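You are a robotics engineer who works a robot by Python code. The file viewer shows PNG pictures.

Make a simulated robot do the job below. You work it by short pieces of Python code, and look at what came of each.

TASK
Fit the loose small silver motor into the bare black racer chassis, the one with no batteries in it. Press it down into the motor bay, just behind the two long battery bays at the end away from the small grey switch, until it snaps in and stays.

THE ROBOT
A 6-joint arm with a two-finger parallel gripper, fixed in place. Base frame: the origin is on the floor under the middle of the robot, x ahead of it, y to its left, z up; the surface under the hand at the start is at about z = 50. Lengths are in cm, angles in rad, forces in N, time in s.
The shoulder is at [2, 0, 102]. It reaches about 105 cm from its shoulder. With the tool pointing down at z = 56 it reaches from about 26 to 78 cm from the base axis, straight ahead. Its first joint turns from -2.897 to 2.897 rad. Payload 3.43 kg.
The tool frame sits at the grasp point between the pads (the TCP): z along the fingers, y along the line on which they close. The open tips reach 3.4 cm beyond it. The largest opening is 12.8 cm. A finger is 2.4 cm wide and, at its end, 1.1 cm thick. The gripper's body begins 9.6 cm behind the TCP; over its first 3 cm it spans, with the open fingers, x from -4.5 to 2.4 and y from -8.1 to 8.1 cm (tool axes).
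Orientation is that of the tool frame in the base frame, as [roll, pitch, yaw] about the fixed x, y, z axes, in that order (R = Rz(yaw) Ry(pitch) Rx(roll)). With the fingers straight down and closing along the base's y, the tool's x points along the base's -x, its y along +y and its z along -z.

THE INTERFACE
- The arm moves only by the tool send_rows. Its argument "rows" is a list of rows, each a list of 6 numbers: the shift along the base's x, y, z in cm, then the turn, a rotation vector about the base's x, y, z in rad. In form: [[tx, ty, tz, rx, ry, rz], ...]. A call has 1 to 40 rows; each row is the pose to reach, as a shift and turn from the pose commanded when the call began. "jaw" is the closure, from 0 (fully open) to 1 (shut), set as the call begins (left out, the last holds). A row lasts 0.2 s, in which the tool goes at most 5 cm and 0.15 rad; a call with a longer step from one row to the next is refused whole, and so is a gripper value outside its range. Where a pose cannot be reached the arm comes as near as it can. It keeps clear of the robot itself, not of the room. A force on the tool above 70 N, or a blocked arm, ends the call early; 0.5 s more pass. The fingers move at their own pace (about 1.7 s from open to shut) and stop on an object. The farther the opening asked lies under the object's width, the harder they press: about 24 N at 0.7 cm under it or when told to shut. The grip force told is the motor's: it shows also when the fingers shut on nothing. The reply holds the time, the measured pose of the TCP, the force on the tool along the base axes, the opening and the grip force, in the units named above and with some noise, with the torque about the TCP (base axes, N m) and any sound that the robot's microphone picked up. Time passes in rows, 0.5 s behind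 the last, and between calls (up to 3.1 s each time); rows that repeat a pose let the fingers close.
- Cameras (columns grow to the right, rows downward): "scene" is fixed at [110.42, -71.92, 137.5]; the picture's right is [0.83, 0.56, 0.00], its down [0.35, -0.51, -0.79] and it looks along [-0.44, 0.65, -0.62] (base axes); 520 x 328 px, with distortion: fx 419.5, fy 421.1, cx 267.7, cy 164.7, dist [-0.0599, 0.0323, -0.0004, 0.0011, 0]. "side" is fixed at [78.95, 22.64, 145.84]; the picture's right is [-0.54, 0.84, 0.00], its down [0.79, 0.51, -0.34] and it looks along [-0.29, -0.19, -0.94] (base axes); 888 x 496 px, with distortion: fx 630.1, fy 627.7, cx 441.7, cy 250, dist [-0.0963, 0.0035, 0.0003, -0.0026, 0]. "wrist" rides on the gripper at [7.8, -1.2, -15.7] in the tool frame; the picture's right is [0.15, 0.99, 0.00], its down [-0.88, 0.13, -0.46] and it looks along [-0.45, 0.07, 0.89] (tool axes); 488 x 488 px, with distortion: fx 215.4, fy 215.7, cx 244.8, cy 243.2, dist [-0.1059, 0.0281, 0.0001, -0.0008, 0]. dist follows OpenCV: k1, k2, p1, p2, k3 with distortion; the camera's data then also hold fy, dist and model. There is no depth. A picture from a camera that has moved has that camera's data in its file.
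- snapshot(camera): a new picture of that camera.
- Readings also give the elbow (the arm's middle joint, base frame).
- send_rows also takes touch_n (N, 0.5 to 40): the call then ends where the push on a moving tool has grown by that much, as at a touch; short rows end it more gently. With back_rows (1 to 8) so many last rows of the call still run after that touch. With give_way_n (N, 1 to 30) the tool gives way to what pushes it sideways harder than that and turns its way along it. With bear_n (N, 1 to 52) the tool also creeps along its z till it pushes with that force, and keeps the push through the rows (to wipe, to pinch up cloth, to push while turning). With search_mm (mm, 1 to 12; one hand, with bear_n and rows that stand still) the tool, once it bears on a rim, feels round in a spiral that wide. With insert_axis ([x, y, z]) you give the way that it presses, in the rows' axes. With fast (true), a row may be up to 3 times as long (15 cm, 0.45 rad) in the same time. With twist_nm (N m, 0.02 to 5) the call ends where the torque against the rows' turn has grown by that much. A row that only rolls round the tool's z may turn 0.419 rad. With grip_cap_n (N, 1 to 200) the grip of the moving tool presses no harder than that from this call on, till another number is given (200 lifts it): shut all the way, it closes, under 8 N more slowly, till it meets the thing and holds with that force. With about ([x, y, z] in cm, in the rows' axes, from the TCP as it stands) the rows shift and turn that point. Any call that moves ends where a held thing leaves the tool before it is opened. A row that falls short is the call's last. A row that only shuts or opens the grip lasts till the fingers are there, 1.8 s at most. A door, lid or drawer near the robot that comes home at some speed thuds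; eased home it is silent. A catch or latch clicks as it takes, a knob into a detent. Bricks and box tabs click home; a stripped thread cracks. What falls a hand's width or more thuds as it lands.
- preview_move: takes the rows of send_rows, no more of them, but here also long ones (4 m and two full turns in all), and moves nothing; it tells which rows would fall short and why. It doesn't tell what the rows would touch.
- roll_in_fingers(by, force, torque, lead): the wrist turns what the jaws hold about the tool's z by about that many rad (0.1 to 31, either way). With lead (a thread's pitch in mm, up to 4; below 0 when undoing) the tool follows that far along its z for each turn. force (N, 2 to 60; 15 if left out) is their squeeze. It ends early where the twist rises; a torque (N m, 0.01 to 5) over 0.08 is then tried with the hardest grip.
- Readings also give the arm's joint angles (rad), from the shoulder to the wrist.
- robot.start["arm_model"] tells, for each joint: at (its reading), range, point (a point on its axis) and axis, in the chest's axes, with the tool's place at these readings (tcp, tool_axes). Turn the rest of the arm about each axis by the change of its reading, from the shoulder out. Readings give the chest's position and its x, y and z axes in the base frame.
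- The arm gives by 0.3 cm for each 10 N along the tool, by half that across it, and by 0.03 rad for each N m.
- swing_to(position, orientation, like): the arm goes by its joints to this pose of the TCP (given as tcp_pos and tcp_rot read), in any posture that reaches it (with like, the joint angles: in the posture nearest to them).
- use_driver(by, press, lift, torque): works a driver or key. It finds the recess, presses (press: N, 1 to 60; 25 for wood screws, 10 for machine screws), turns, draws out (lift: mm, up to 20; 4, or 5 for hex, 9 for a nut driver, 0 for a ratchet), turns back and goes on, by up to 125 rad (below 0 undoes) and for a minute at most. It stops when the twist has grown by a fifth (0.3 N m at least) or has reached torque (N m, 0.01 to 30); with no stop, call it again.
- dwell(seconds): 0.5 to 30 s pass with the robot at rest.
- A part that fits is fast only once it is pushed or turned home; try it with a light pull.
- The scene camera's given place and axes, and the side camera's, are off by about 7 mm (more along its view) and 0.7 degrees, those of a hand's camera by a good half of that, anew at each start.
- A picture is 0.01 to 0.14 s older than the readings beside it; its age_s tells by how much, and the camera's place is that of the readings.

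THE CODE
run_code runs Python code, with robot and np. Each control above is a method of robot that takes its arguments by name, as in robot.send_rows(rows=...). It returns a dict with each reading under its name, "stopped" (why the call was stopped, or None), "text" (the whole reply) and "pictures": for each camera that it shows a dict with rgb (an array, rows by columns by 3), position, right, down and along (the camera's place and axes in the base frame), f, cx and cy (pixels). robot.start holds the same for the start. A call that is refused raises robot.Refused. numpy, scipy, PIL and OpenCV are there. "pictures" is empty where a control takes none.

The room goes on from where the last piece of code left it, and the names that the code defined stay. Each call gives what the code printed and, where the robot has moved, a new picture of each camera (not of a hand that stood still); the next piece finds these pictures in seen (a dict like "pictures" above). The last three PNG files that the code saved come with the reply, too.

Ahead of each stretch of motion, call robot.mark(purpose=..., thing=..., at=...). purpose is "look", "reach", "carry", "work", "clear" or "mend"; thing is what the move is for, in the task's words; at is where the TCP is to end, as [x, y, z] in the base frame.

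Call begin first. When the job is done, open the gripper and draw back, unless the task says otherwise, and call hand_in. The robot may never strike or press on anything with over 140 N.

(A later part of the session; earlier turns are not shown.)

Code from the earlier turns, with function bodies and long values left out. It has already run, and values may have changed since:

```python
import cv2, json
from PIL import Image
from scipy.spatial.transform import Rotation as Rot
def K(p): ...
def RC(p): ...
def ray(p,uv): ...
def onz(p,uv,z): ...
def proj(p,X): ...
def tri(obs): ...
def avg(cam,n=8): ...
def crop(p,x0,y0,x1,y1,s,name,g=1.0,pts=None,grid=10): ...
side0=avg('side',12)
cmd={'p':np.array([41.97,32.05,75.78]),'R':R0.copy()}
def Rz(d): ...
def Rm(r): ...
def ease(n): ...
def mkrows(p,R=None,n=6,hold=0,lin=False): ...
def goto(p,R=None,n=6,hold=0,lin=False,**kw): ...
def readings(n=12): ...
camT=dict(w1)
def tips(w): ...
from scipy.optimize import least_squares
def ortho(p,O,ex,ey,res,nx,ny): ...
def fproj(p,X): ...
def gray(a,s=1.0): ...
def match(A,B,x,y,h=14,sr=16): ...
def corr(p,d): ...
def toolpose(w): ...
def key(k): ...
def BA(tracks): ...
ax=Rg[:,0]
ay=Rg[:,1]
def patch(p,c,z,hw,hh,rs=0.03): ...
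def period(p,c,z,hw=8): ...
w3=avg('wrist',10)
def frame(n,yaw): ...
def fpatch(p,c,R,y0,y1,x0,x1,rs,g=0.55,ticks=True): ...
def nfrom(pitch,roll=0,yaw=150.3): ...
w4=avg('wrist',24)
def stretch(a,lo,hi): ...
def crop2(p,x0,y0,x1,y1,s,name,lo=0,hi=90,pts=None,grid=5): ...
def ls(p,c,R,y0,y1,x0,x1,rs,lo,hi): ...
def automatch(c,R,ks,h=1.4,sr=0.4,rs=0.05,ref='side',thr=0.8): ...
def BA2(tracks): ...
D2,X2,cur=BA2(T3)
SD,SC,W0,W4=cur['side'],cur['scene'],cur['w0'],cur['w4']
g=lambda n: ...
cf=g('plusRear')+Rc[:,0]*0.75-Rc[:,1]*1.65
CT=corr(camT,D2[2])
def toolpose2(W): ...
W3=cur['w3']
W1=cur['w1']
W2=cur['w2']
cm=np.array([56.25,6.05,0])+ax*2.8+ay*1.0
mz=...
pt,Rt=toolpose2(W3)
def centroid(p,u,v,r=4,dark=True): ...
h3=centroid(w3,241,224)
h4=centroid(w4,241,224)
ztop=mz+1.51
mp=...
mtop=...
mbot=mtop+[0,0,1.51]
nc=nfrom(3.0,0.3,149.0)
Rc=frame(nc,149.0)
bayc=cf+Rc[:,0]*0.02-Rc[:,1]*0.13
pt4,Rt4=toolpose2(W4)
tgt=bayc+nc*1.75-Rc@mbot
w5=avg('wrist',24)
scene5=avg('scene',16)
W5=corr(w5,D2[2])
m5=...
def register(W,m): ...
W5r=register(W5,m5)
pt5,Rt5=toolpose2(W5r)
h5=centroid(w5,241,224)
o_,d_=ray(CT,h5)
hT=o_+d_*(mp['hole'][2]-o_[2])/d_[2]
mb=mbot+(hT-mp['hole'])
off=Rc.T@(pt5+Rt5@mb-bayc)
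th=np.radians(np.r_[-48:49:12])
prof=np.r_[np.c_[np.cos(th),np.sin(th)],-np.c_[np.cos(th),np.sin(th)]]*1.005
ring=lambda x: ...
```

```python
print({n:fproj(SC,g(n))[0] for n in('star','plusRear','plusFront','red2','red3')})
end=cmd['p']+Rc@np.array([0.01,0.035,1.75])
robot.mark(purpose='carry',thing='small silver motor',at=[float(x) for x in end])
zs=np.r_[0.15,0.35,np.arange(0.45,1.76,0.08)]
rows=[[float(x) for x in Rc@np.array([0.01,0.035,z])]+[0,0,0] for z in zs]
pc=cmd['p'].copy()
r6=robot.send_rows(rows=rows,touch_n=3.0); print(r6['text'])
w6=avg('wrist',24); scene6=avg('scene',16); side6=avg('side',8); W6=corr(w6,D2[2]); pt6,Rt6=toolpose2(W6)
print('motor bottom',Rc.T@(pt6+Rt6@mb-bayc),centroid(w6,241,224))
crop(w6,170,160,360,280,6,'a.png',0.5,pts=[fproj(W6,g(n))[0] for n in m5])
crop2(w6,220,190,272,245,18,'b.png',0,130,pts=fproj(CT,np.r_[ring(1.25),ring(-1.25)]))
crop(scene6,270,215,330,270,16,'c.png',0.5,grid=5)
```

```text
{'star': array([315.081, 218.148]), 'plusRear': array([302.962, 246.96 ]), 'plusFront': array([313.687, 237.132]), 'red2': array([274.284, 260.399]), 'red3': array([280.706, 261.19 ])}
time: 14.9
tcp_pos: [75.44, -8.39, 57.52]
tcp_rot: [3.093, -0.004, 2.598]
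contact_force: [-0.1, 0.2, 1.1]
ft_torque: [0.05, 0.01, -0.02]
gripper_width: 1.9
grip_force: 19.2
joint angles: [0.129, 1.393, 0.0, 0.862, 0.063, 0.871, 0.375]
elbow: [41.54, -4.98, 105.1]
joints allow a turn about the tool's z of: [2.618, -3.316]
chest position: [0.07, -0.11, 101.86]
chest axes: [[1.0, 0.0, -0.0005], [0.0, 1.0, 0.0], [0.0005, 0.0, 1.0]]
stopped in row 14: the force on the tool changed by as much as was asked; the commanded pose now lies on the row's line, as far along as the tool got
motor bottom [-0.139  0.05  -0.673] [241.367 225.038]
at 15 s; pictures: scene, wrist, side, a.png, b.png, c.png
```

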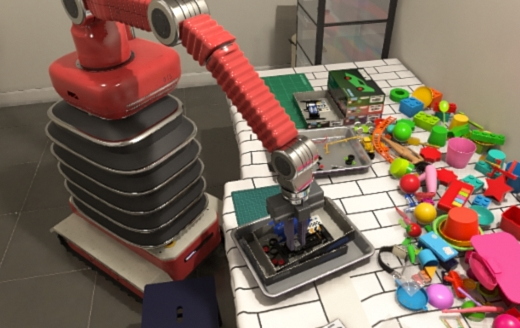

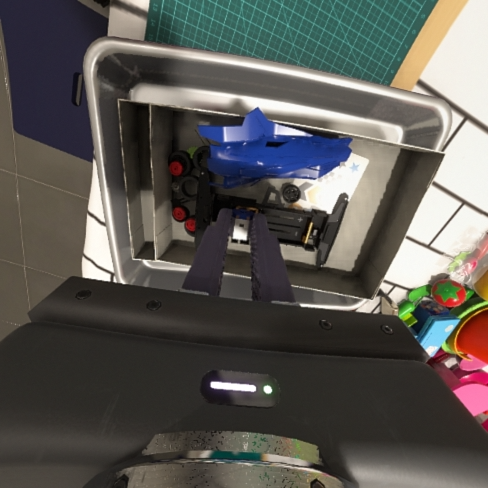

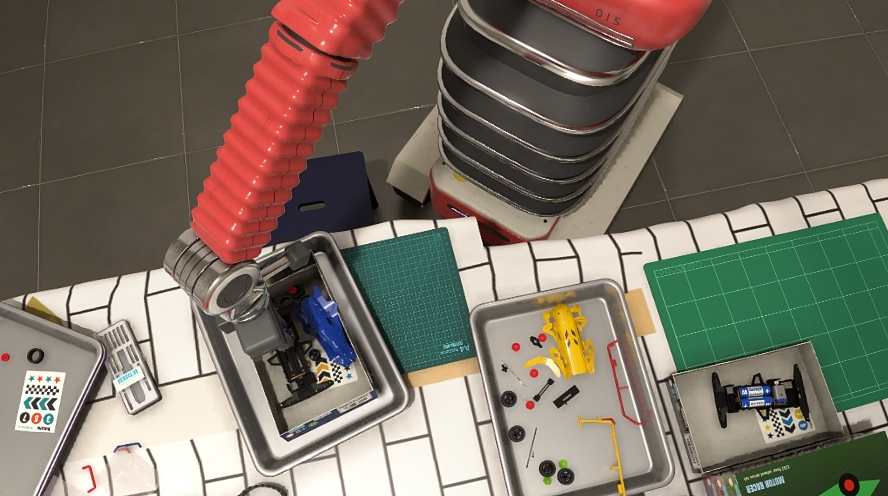

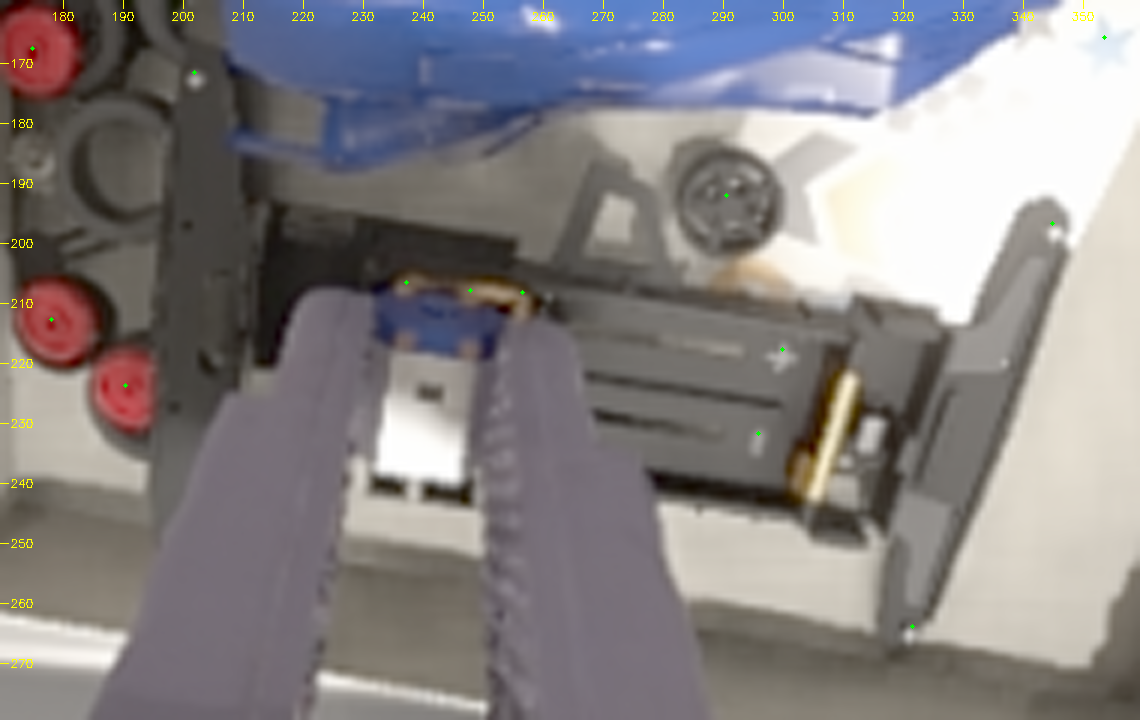

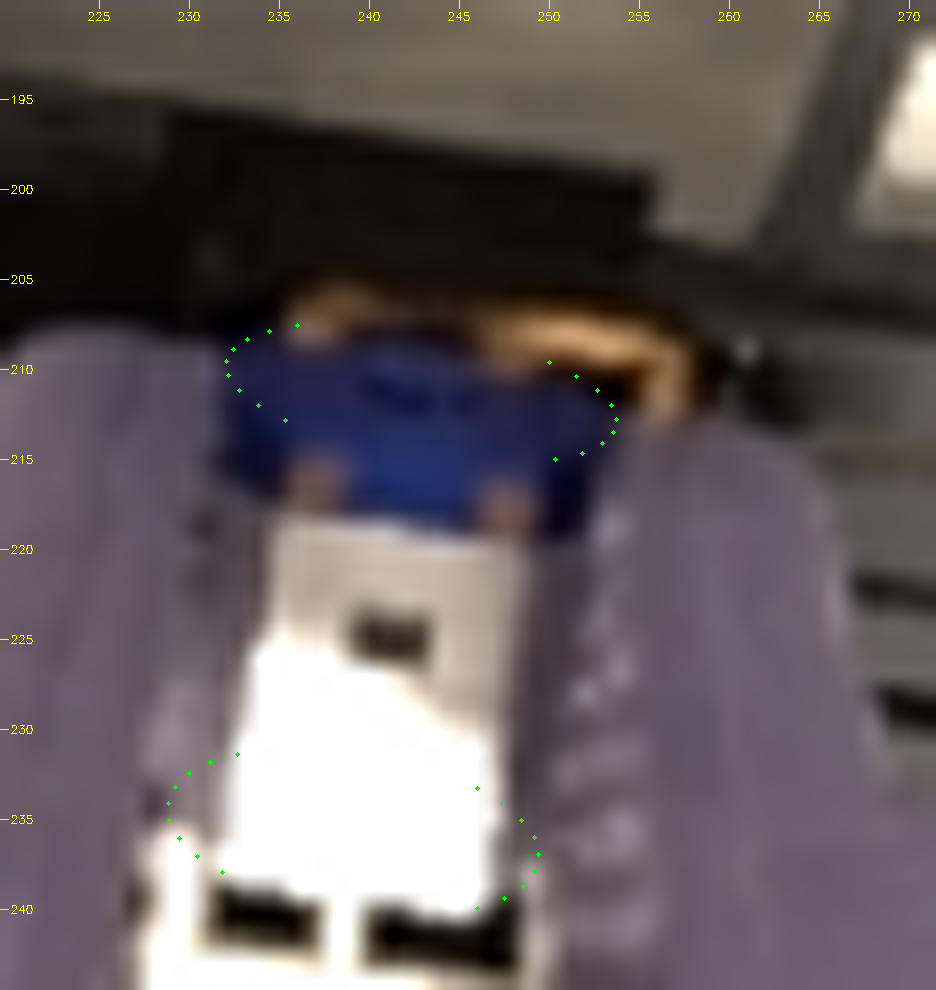

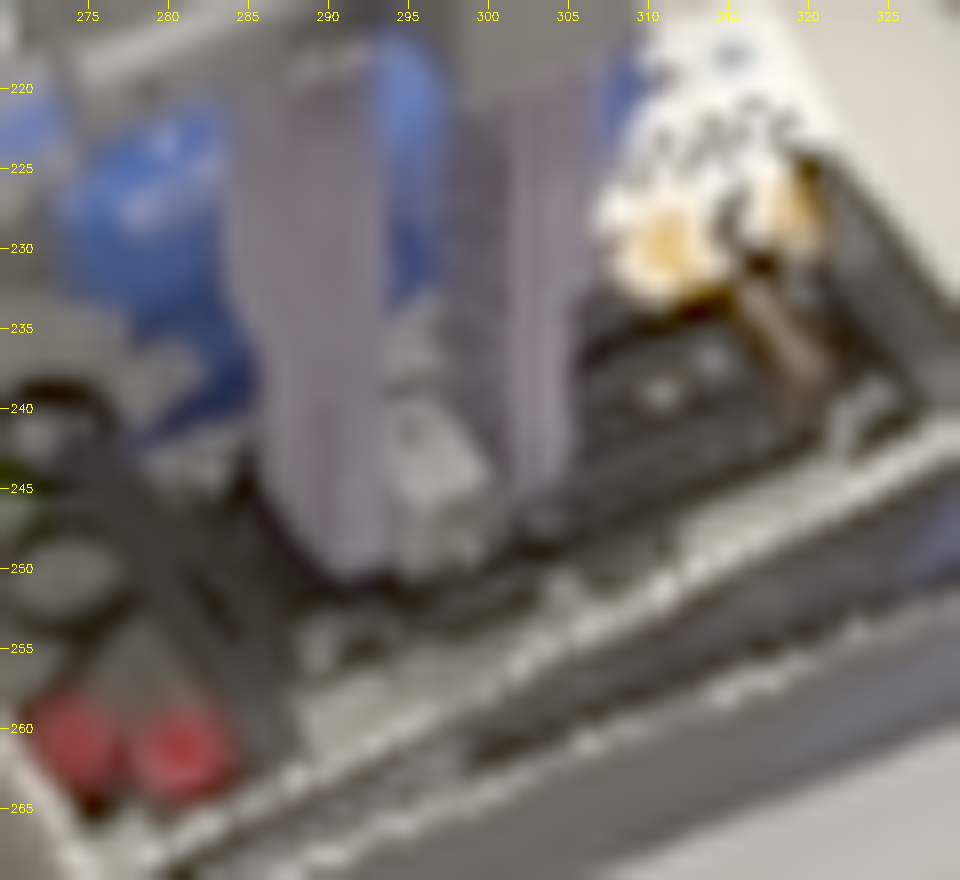

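```python
def track(Wa,Wb,n,h=0.45,sr=0.35,rs=0.02,R=None):
    R=Rc if R is None else R; c=g(n); H=h+sr+0.1; k=int(round(H/rs))
    f=lambda W:np.log(fpatch(W,c,R,-H,H,-H,H,rs,ticks=False).clip(1,255).mean(2)+10).astype(np.float32)
    m,cc=match(f(Wa),f(Wb),k,k,int(h/rs),int(sr/rs))
    if m is None: return None,0
    return fproj(Wb,c+R[:,1]*(m[0]-k)*rs-R[:,0]*(m[1]-k)*rs)[0],cc
m6={}
for n in m5:
    if n.startswith('cu'): continue
    uv,cc=track(W5r,W6,n); print(n,uv,round(float(cc),2),None if uv is None else uv-fproj(W6,g(n))[0])
    if cc>0.8:m6[n]=uv
stat=['red1','red2','star','wheel','red3']; chs=['RR','FL','FR','plusFront','minusFront']
for S_ in(stat,chs):
    Wr=register(W6,{n:m6[n] for n in S_ if n in m6}); p_,R_=toolpose2(Wr); print(Rc.T@(p_+R_@mb-bayc),np.degrees(Rot.from_matrix(Rc.T@R_).as_rotvec()))
W6r=Wr
Image.fromarray(np.vstack([fpatch(W5r,bayc+nc*0.6,Rc,-7,11,-5,5,0.02),fpatch(W6r,bayc+nc*0.6,Rc,-7,11,-5,5,0.02)])).save('a.png')
q=dict(side6); q['rgbf']=np.clip(128+3*(side6['rgbf']*side0['rgbf'][380:,:].mean()/side6['rgbf'][380:,:].mean()-side0['rgbf']),0,255); crop(q,240,280,370,430,6,'b.png')
crop(side6,250,320,330,400,11,'c.png',0.5)
```

```text
RR [202.174 172.577] 0.91 [0.213 1.014]
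FL [321.816 265.363] 0.97 [0.18  1.383]
FR [345.057 198.245] 0.98 [0.15  1.535]
plusFront [300.023 219.188] 0.97 [0.152 1.383]
minusFront [295.842 233.187] 0.98 [-0.046  1.425]
red3 [190.793 224.422] 0.62 [0.448 0.744]
wheel [292.609 195.779] 0.5 [1.974 3.747]
red1 [175.16  168.193] 0.84 [0.164 0.586]
red2 [178.466 213.588] 0.61 [0.329 0.802]
star [354.163 166.96 ] 0.99 [0.558 1.241]
reg [-0.017 -0.076  0.036 -0.001 -0.     0.003] 0.0563341683350842
[-0.077  0.022 -0.601] [0.168 0.01  0.14 ]
reg [-0.006 -0.076  0.02  -0.002 -0.     0.003] 0.07364167865854654
[-0.041  0.027 -0.604] [0.179 0.09  0.146]
at 15 s; pictures: a.png, b.png, c.png
```

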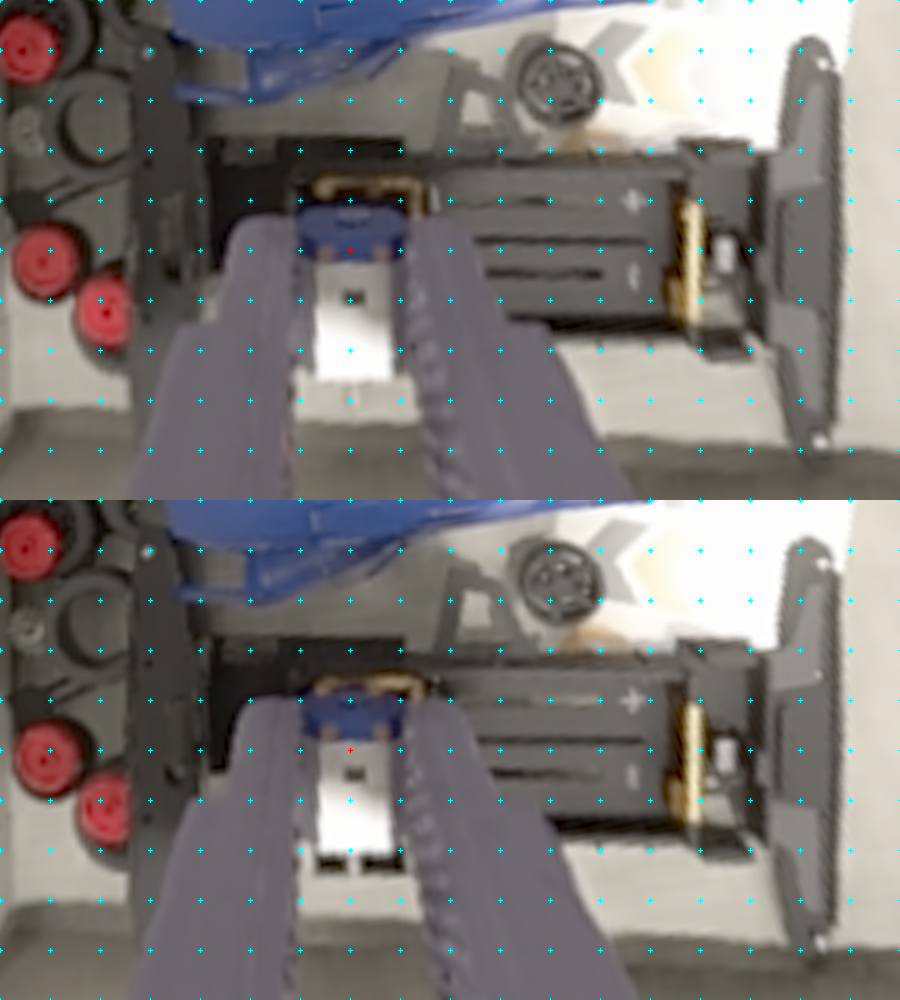

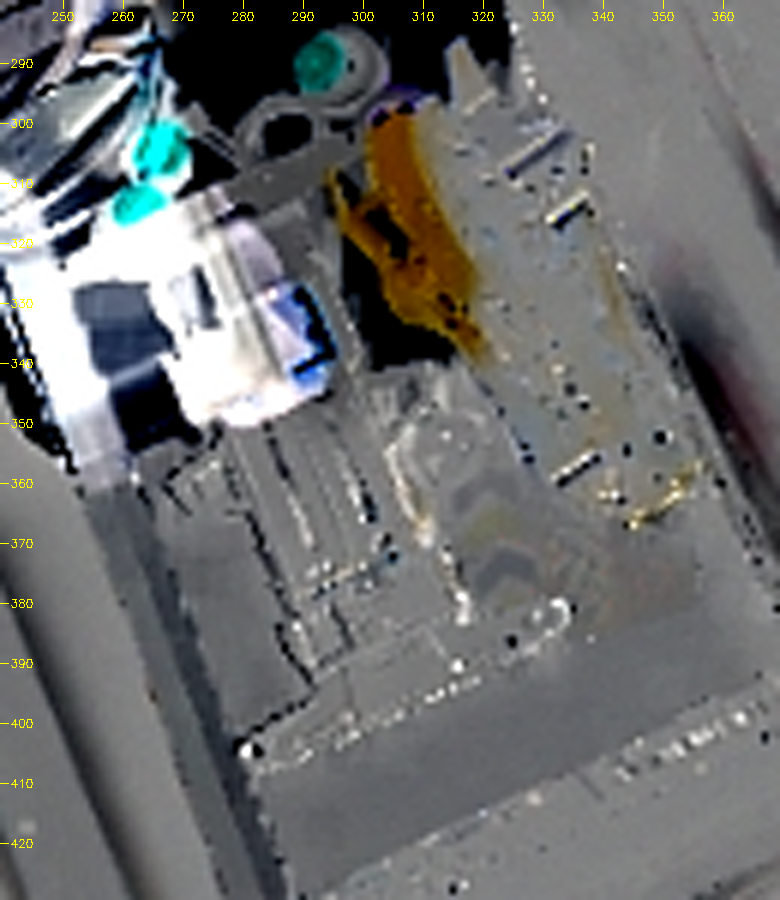

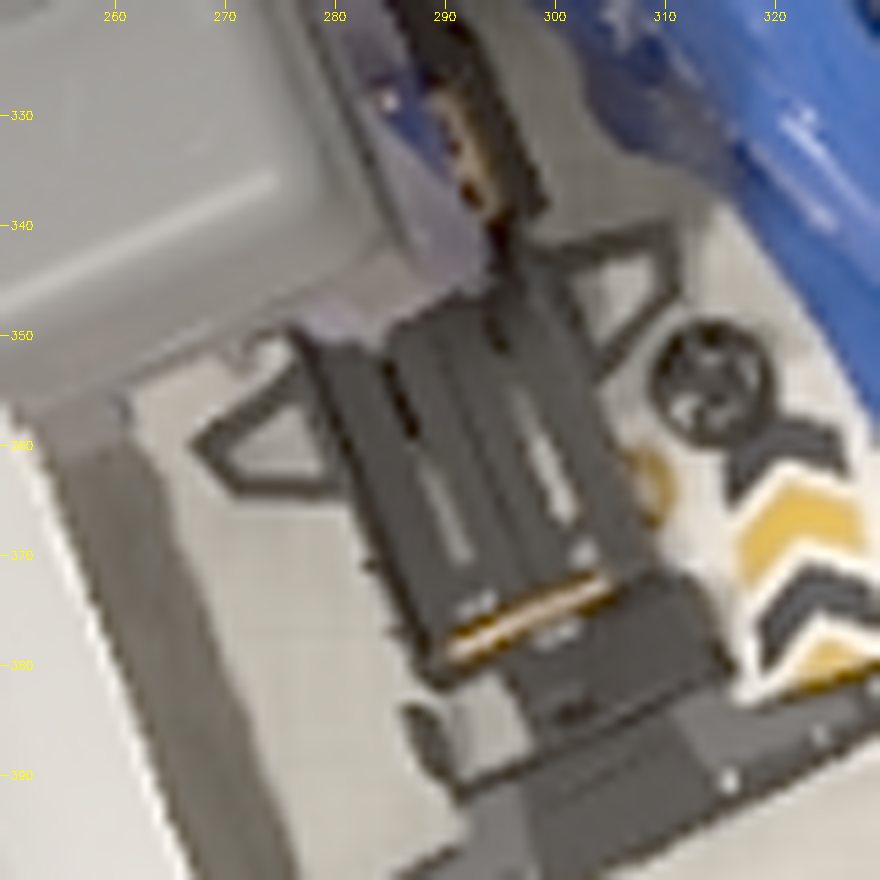

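```python
import matplotlib; matplotlib.use('Agg')
import matplotlib.pyplot as plt
fig,axs=plt.subplots(3,2,figsize=(14,12))
for i,(nm,p) in enumerate((('side',SD),('scene',SC),('w4',W4))):
    v=Rc.T@(p['position']-bayc); print(nm,v)
    a=fpatch(p,bayc,Rc,-3,3,-3,3,0.02,ticks=False).mean(2); xs=3-np.arange(300)*0.02; ys=-3+np.arange(300)*0.02
    sh=-v[1]/-v[2]*0.4
    for lo,hi in((0.45,0.8),(-0.8,-0.45),(-0.08,0.08)):
        axs[i,0].plot(xs,a[:,(ys>lo+sh)&(ys<hi+sh)].mean(1))
    axs[i,1].plot(ys,a[(xs>-0.5)&(xs<0.0)].mean(0)); axs[i,1].plot(ys,a[(xs>0.3)&(xs<0.8)].mean(0))
    for k in(0,1): axs[i,k].set_ylim(0,70); axs[i,k].grid(); axs[i,k].set_title(nm+' '+'xy'[k]); axs[i,k].set_xticks(np.arange(-2.5,2.6,0.25)); axs[i,k].set_xlim(-2.6,2.6); axs[i,k].tick_params(labelsize=6)
plt.tight_layout(); plt.savefig('a.png',dpi=90)
S5=dict(SC);S5['rgbf']=scene5['rgbf'];S6=dict(SC);S6['rgbf']=scene6['rgbf']
Re=np.array([-Rc[:,2],Rc[:,1],Rc[:,0]]).T
Image.fromarray(np.hstack([ls(p,bayc-Rc[:,0]*1.28+nc*h,Re,-2.5,2.5,-2.5,3.5,0.0125,0,hi) for p,h,hi in((S5,1.744,140),(S6,0.60,140),(SC,0.6,60))])).save('b.png')
```

```text
Traceback (most recent call last):
  File "code23", line 2, in <module>
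    import matplotlib; matplotlib.use('Agg')
    ^^^^^^^^^^^^^^^^^
ModuleNotFoundError: No module named 'matplotlib'
at 15 s; pictures: none, as the robot has not moved
```

```python
def plot(curves,title):
    im=np.full((330,700,3),255,np.uint8)
    for t in np.arange(-2.5,2.6,0.25):
        X_=int(350+t*130); cv2.line(im,(X_,0),(X_,310),(215,215,215),1)
        if abs(t*2-round(t*2))<1e-6: cv2.putText(im,f'{t:.1f}',(X_-12,324),0,.38,(0,0,0),1)
    for (x,y),c in zip(curves,((255,0,0),(0,0,255),(0,150,0))):
        cv2.polylines(im,[np.c_[350+x*130,310-np.clip(y,0,75)*4].astype(np.int32)],False,c,1,cv2.LINE_AA)
    cv2.putText(im,title,(300,15),0,.5,(0,0,0),1); return im
out=[]
for nm,p in (('side',SD),('scene',SC),('w4',W4)):
    v=Rc.T@(p['position']-bayc); print(nm,v,v[:2]/v[2])
    a=fpatch(p,bayc,Rc,-3,3,-3,3,0.02,ticks=False).mean(2); xs=3-np.arange(300)*0.02; ys=-3+np.arange(300)*0.02
    sh=v[1]/v[2]*0.4
    out.append(np.hstack([plot([(xs,a[:,(ys>lo+sh)&(ys<hi+sh)].mean(1)) for lo,hi in((0.45,0.8),(-0.8,-0.45),(-0.08,0.08))],nm+' x'),plot([(ys,a[(xs>lo)&(xs<hi)].mean(0)) for lo,hi in((-.5,0),(.3,.8))],nm+' y')]))
Image.fromarray(np.vstack(out)).save('a.png')
S5=dict(SC);S5['rgbf']=scene5['rgbf'];S6=dict(SC);S6['rgbf']=scene6['rgbf']
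Re=np.array([-Rc[:,2],Rc[:,1],Rc[:,0]]).T
Image.fromarray(np.hstack([ls(p,bayc-Rc[:,0]*1.28+nc*h,Re,-2.5,2.5,-2.5,3.5,0.0125,0,hi) for p,h,hi in((S5,1.744,140),(S6,0.60,140),(SC,0.6,60))])).save('b.png')
```

```text
side [ 13.429  32.919 -91.282] [-0.147 -0.361]
scene [-61.613 -31.988 -86.266] [0.714 0.371]
w4 [  7.59   -3.954 -27.404] [-0.277  0.144]
at 15 s; pictures: a.png, b.png
```

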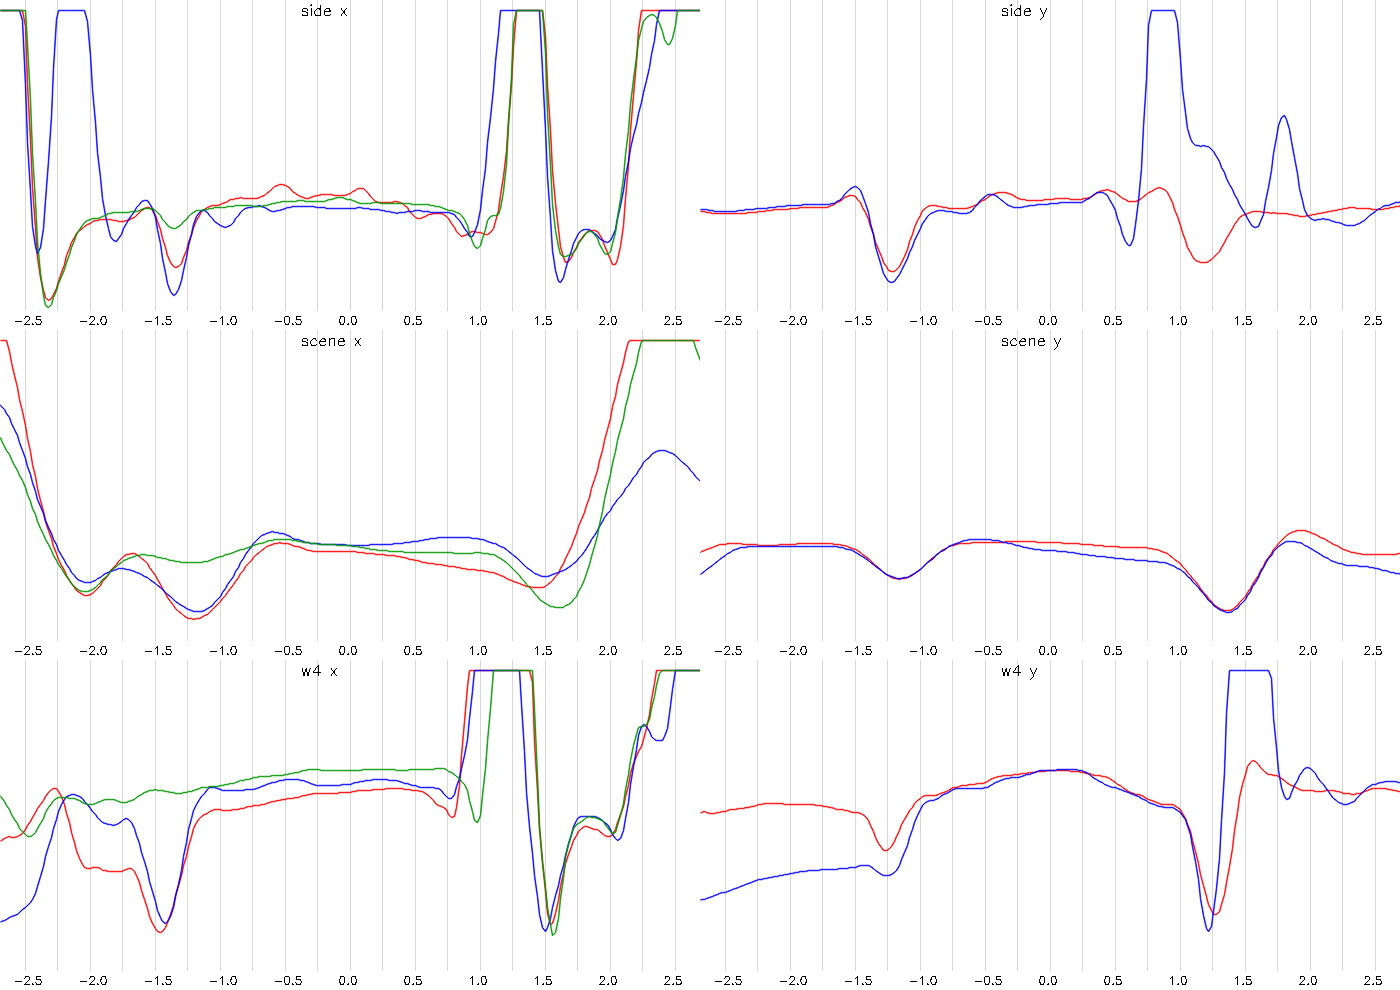

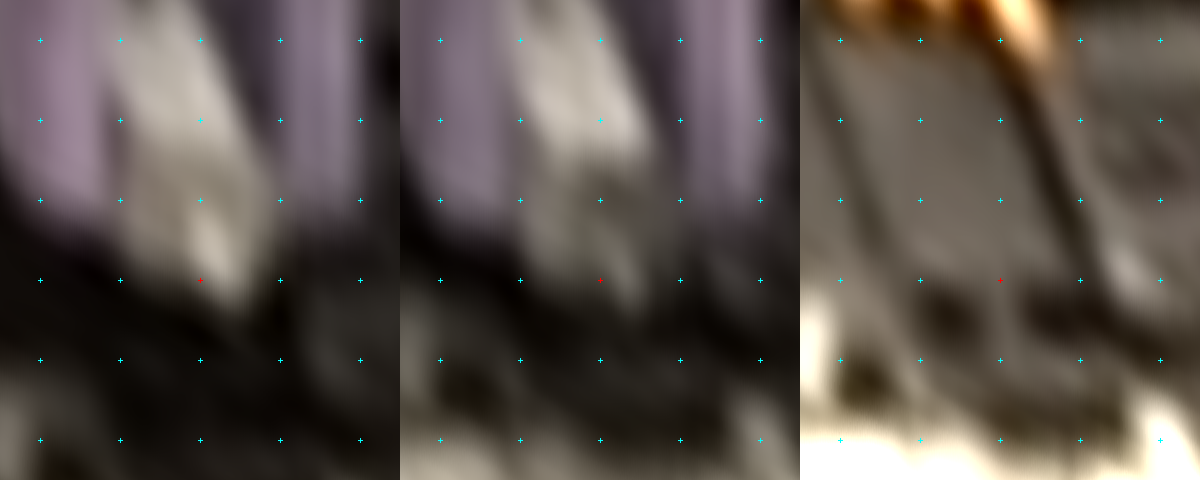

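```python
def rel(vs,**kw):
    rows=[[float(x) for x in Rc@np.array(v,float)]+[0.,0.,0.] for v in vs]
    r=robot.send_rows(rows=rows,**kw); print(r['text']); return r
def look(tag=''):
    w=avg('wrist',20); sc=avg('scene',12); W=corr(w,D2[2]); m={}
    for n in chs+['star','red1']:
        uv,cc=track(W5r,W,n)
        if cc>0.75:m[n]=uv
    print(list(m)); mc={n:m[n] for n in chs if n in m}
    Wr=register(W,mc) if len(mc)>=3 else W
    return w,sc,Wr
robot.mark(purpose='work',thing='small silver motor',at=[float(x) for x in np.array(r6['tcp_pos'])-nc*0.27])
r7=rel([(0.06,0,0.0),(0.06,0,0.09),(0.06,0,0.18)]+[(0.06,0,0.27)]*3)
w7,scene7,W7=look(); p_,R_=toolpose2(W7)
print('motor',Rc.T@(p_+R_@mb-bayc),np.degrees(Rot.from_matrix(Rc.T@R_).as_rotvec()),centroid(w7,241,224))
print('F',Rc.T@r7['mean force'],'T',Rc.T@r7['ft_torque'])
crop(w7,170,160,360,280,6,'a.png',0.5,pts=[fproj(W7,g(n))[0] for n in m5])
crop2(w7,220,190,272,245,18,'b.png',0,130,pts=fproj(CT,np.r_[ring(1.25),ring(-1.25)]))
crop(scene7,270,215,330,270,16,'c.png',0.5,grid=5)
```

```text
time: 16.2
tcp_pos: [75.39, -8.34, 57.49]
tcp_rot: [3.093, -0.004, 2.598]
contact_force: [-0.1, -1.1, 4.6]
mean force: [-1.34, -0.67, 4.9]
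ft_torque: [0.11, 0.04, -0.01]
gripper_width: 1.89
grip_force: 19.2
joint angles: [0.129, 1.393, 0.0, 0.864, 0.063, 0.871, 0.374]
elbow: [41.54, -4.98, 105.1]
joints allow a turn about the tool's z of: [2.618, -3.316]
chest position: [0.05, -0.11, 101.86]
chest axes: [[1.0, 0.0, -0.0004], [0.0, 1.0, 0.0], [0.0004, 0.0, 1.0]]
['FL', 'FR', 'plusFront', 'minusFront', 'star', 'red1']
reg [ 0.003 -0.078  0.036 -0.001 -0.     0.002] 0.06371306093036821
motor [-0.008  0.069 -0.566] [0.146 0.035 0.088] [241.391 225.018]
F [ 0.829 -1.007 -4.955] T [-0.074  0.09   0.014]
at 16 s; pictures: scene, wrist, side, a.png, b.png, c.png
```

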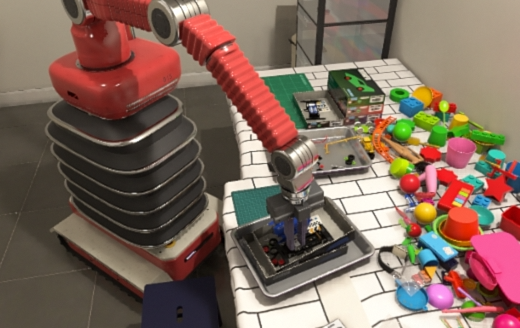

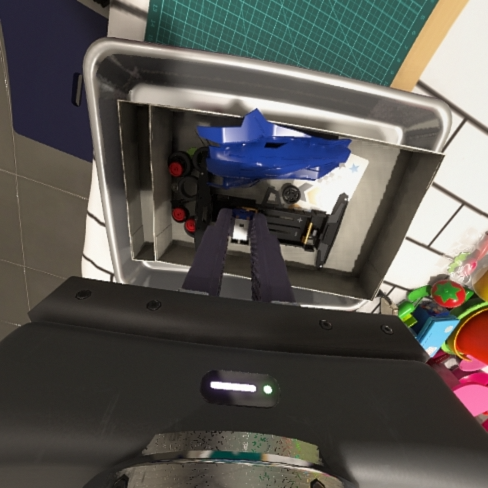

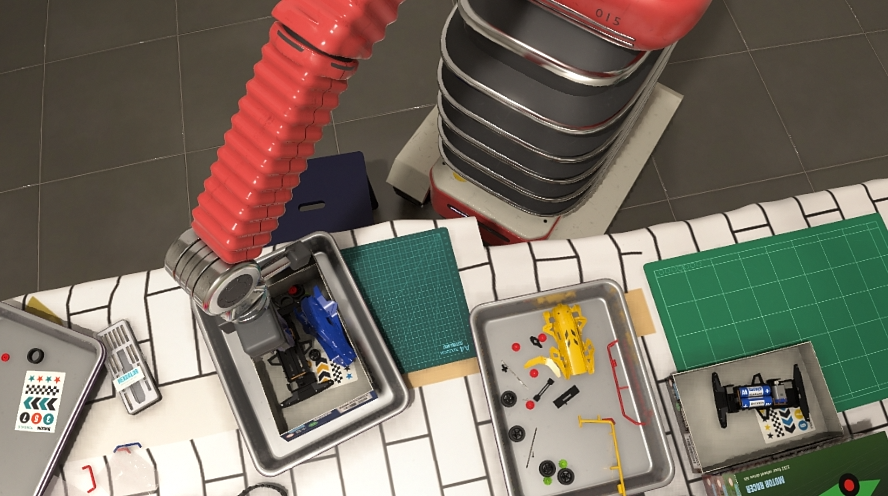

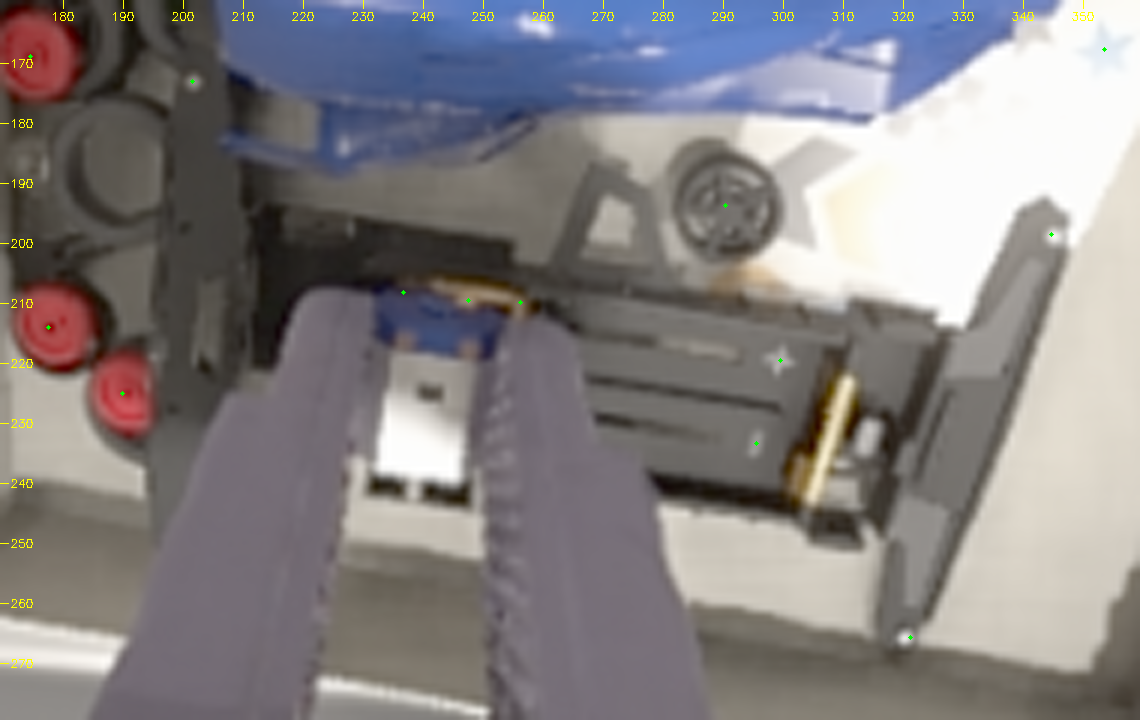

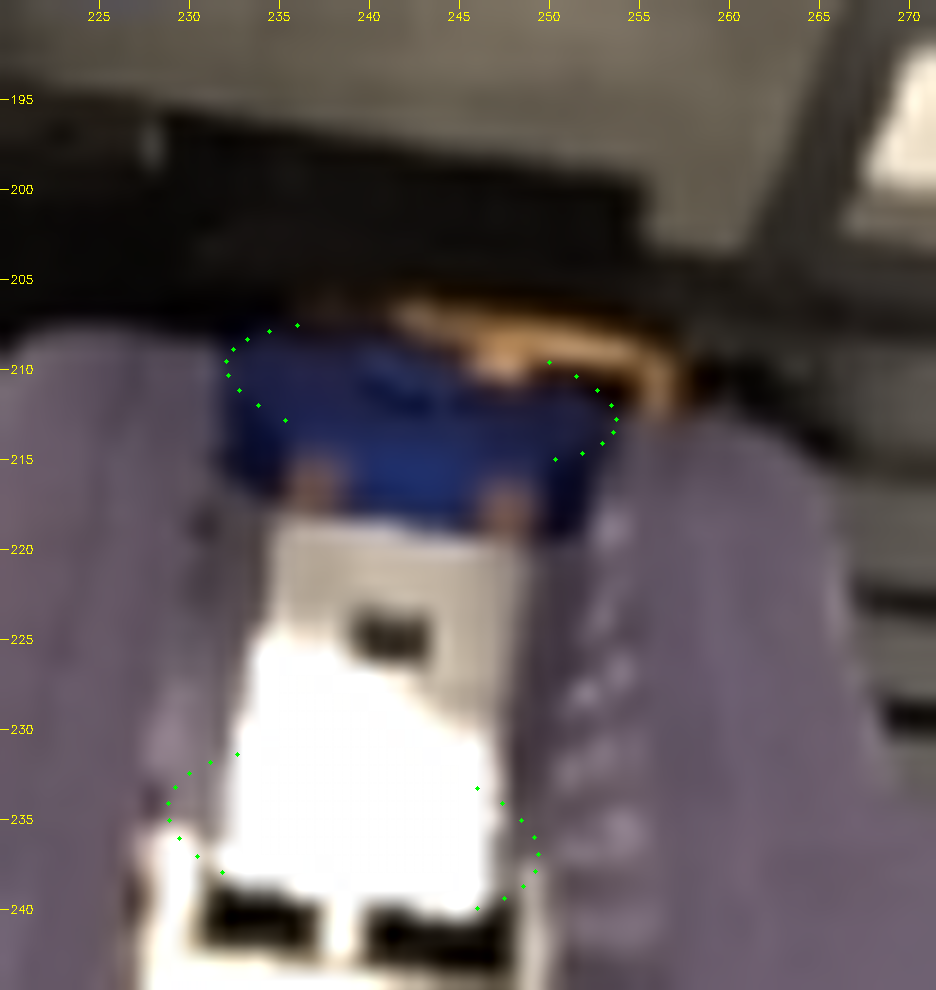

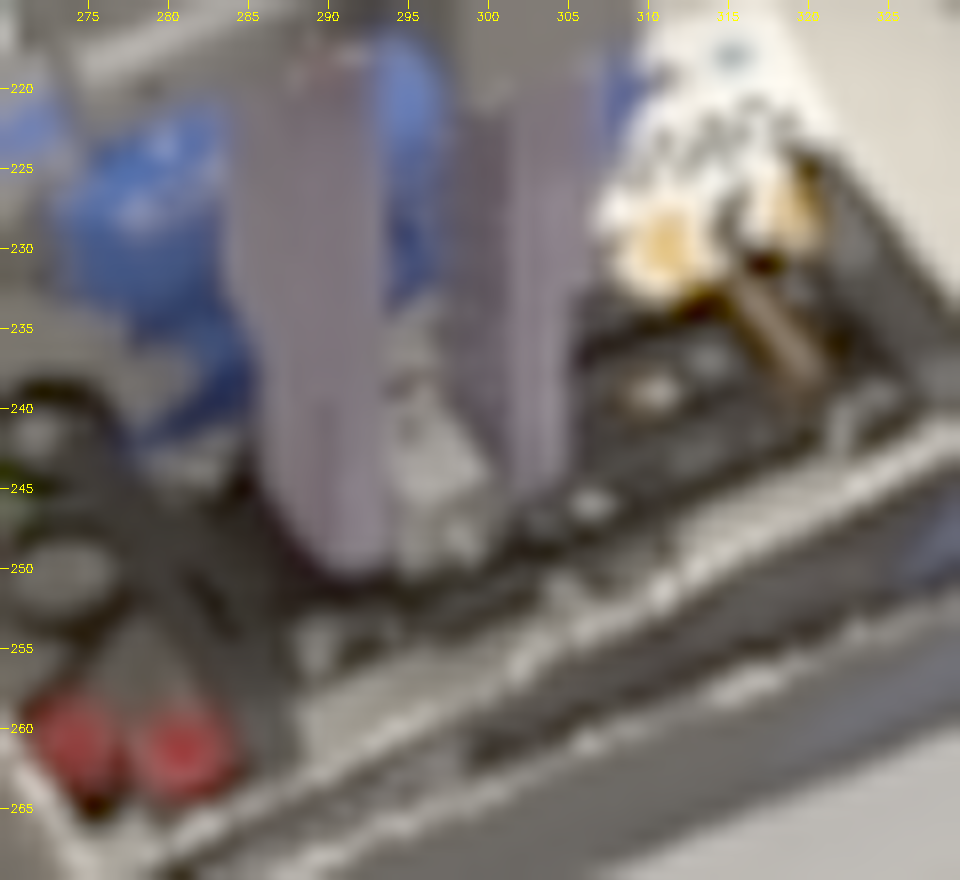

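```python
robot.mark(purpose='carry',thing='small silver motor',at=[float(x) for x in np.array(r7['tcp_pos'])+nc*0.1])
r8=rel([(0,0,-0.25)])
robot.mark(purpose='clear',thing='small silver motor',at=[float(x) for x in np.array(r8['tcp_pos'])+nc*1.3])
r9=rel([(0,0,0)]*3+[(0,0,-0.35),(0,0,-0.95),(0,0,-1.3)],jaw=0.79)
w9,scene9,W9=look(); p_,R_=toolpose2(W9)
print('tips',Rc.T@(p_+R_@[0,0,3.4]-bayc))
def mring(h,x0=0,y0=0.03): return np.r_[[bayc+Rc@np.array([x+x0,a+y0,b-0.755-h]) for x in(1.25,-1.25) for a,b in prof]]
crop(w9,170,160,360,280,6,'a.png',0.5,pts=[fproj(W9,g(n))[0] for n in m5])
crop2(w9,220,190,272,245,18,'b.png',0,130,pts=fproj(W9,mring(0)))
crop(scene9,270,215,330,270,16,'c.png',0.5,grid=5,pts=fproj(SC,mring(0)))
```

```text
time: 16.9
tcp_pos: [75.4, -8.35, 57.54]
tcp_rot: [3.093, -0.004, 2.598]
contact_force: [-0.5, -0.3, -1.4]
ft_torque: [-0.03, 0.04, 0.01]
gripper_width: 1.89
grip_force: 19.1
joint angles: [0.127, 1.391, 0.0, 0.866, 0.061, 0.869, 0.377]
elbow: [41.59, -5.18, 105.06]
joints allow a turn about the tool's z of: [2.618, -3.316]
chest position: [0.07, -0.11, 101.86]
chest axes: [[1.0, 0.0, -0.0006], [0.0, 1.0, 0.0], [0.0006, 0.0, 1.0]]
time: 19.0
tcp_pos: [75.33, -8.31, 58.79]
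tcp_rot: [3.094, -0.004, 2.598]
contact_force: [-0.2, -1.5, 0.6]
ft_torque: [0.05, 0.02, 0.0]
gripper_width: 2.72
grip_force: 0.1
joint angles: [0.129, 1.36, 0.0, 0.897, 0.059, 0.871, 0.375]
elbow: [41.53, -5.17, 106.17]
joints allow a turn about the tool's z of: [2.618, -3.316]
chest position: [0.07, -0.11, 101.86]
chest axes: [[1.0, 0.0, -0.0006], [0.0, 1.0, 0.0], [0.0006, 0.0, 1.0]]
['RR', 'FL', 'FR', 'plusFront', 'minusFront', 'star', 'red1']
reg [ 0.101 -0.146  0.066  0.    -0.001 -0.001] 0.27130355511990273
tips [ 0.2    0.05  -2.648]
at 19 s; pictures: scene, wrist, side, a.png, b.png, c.png
```

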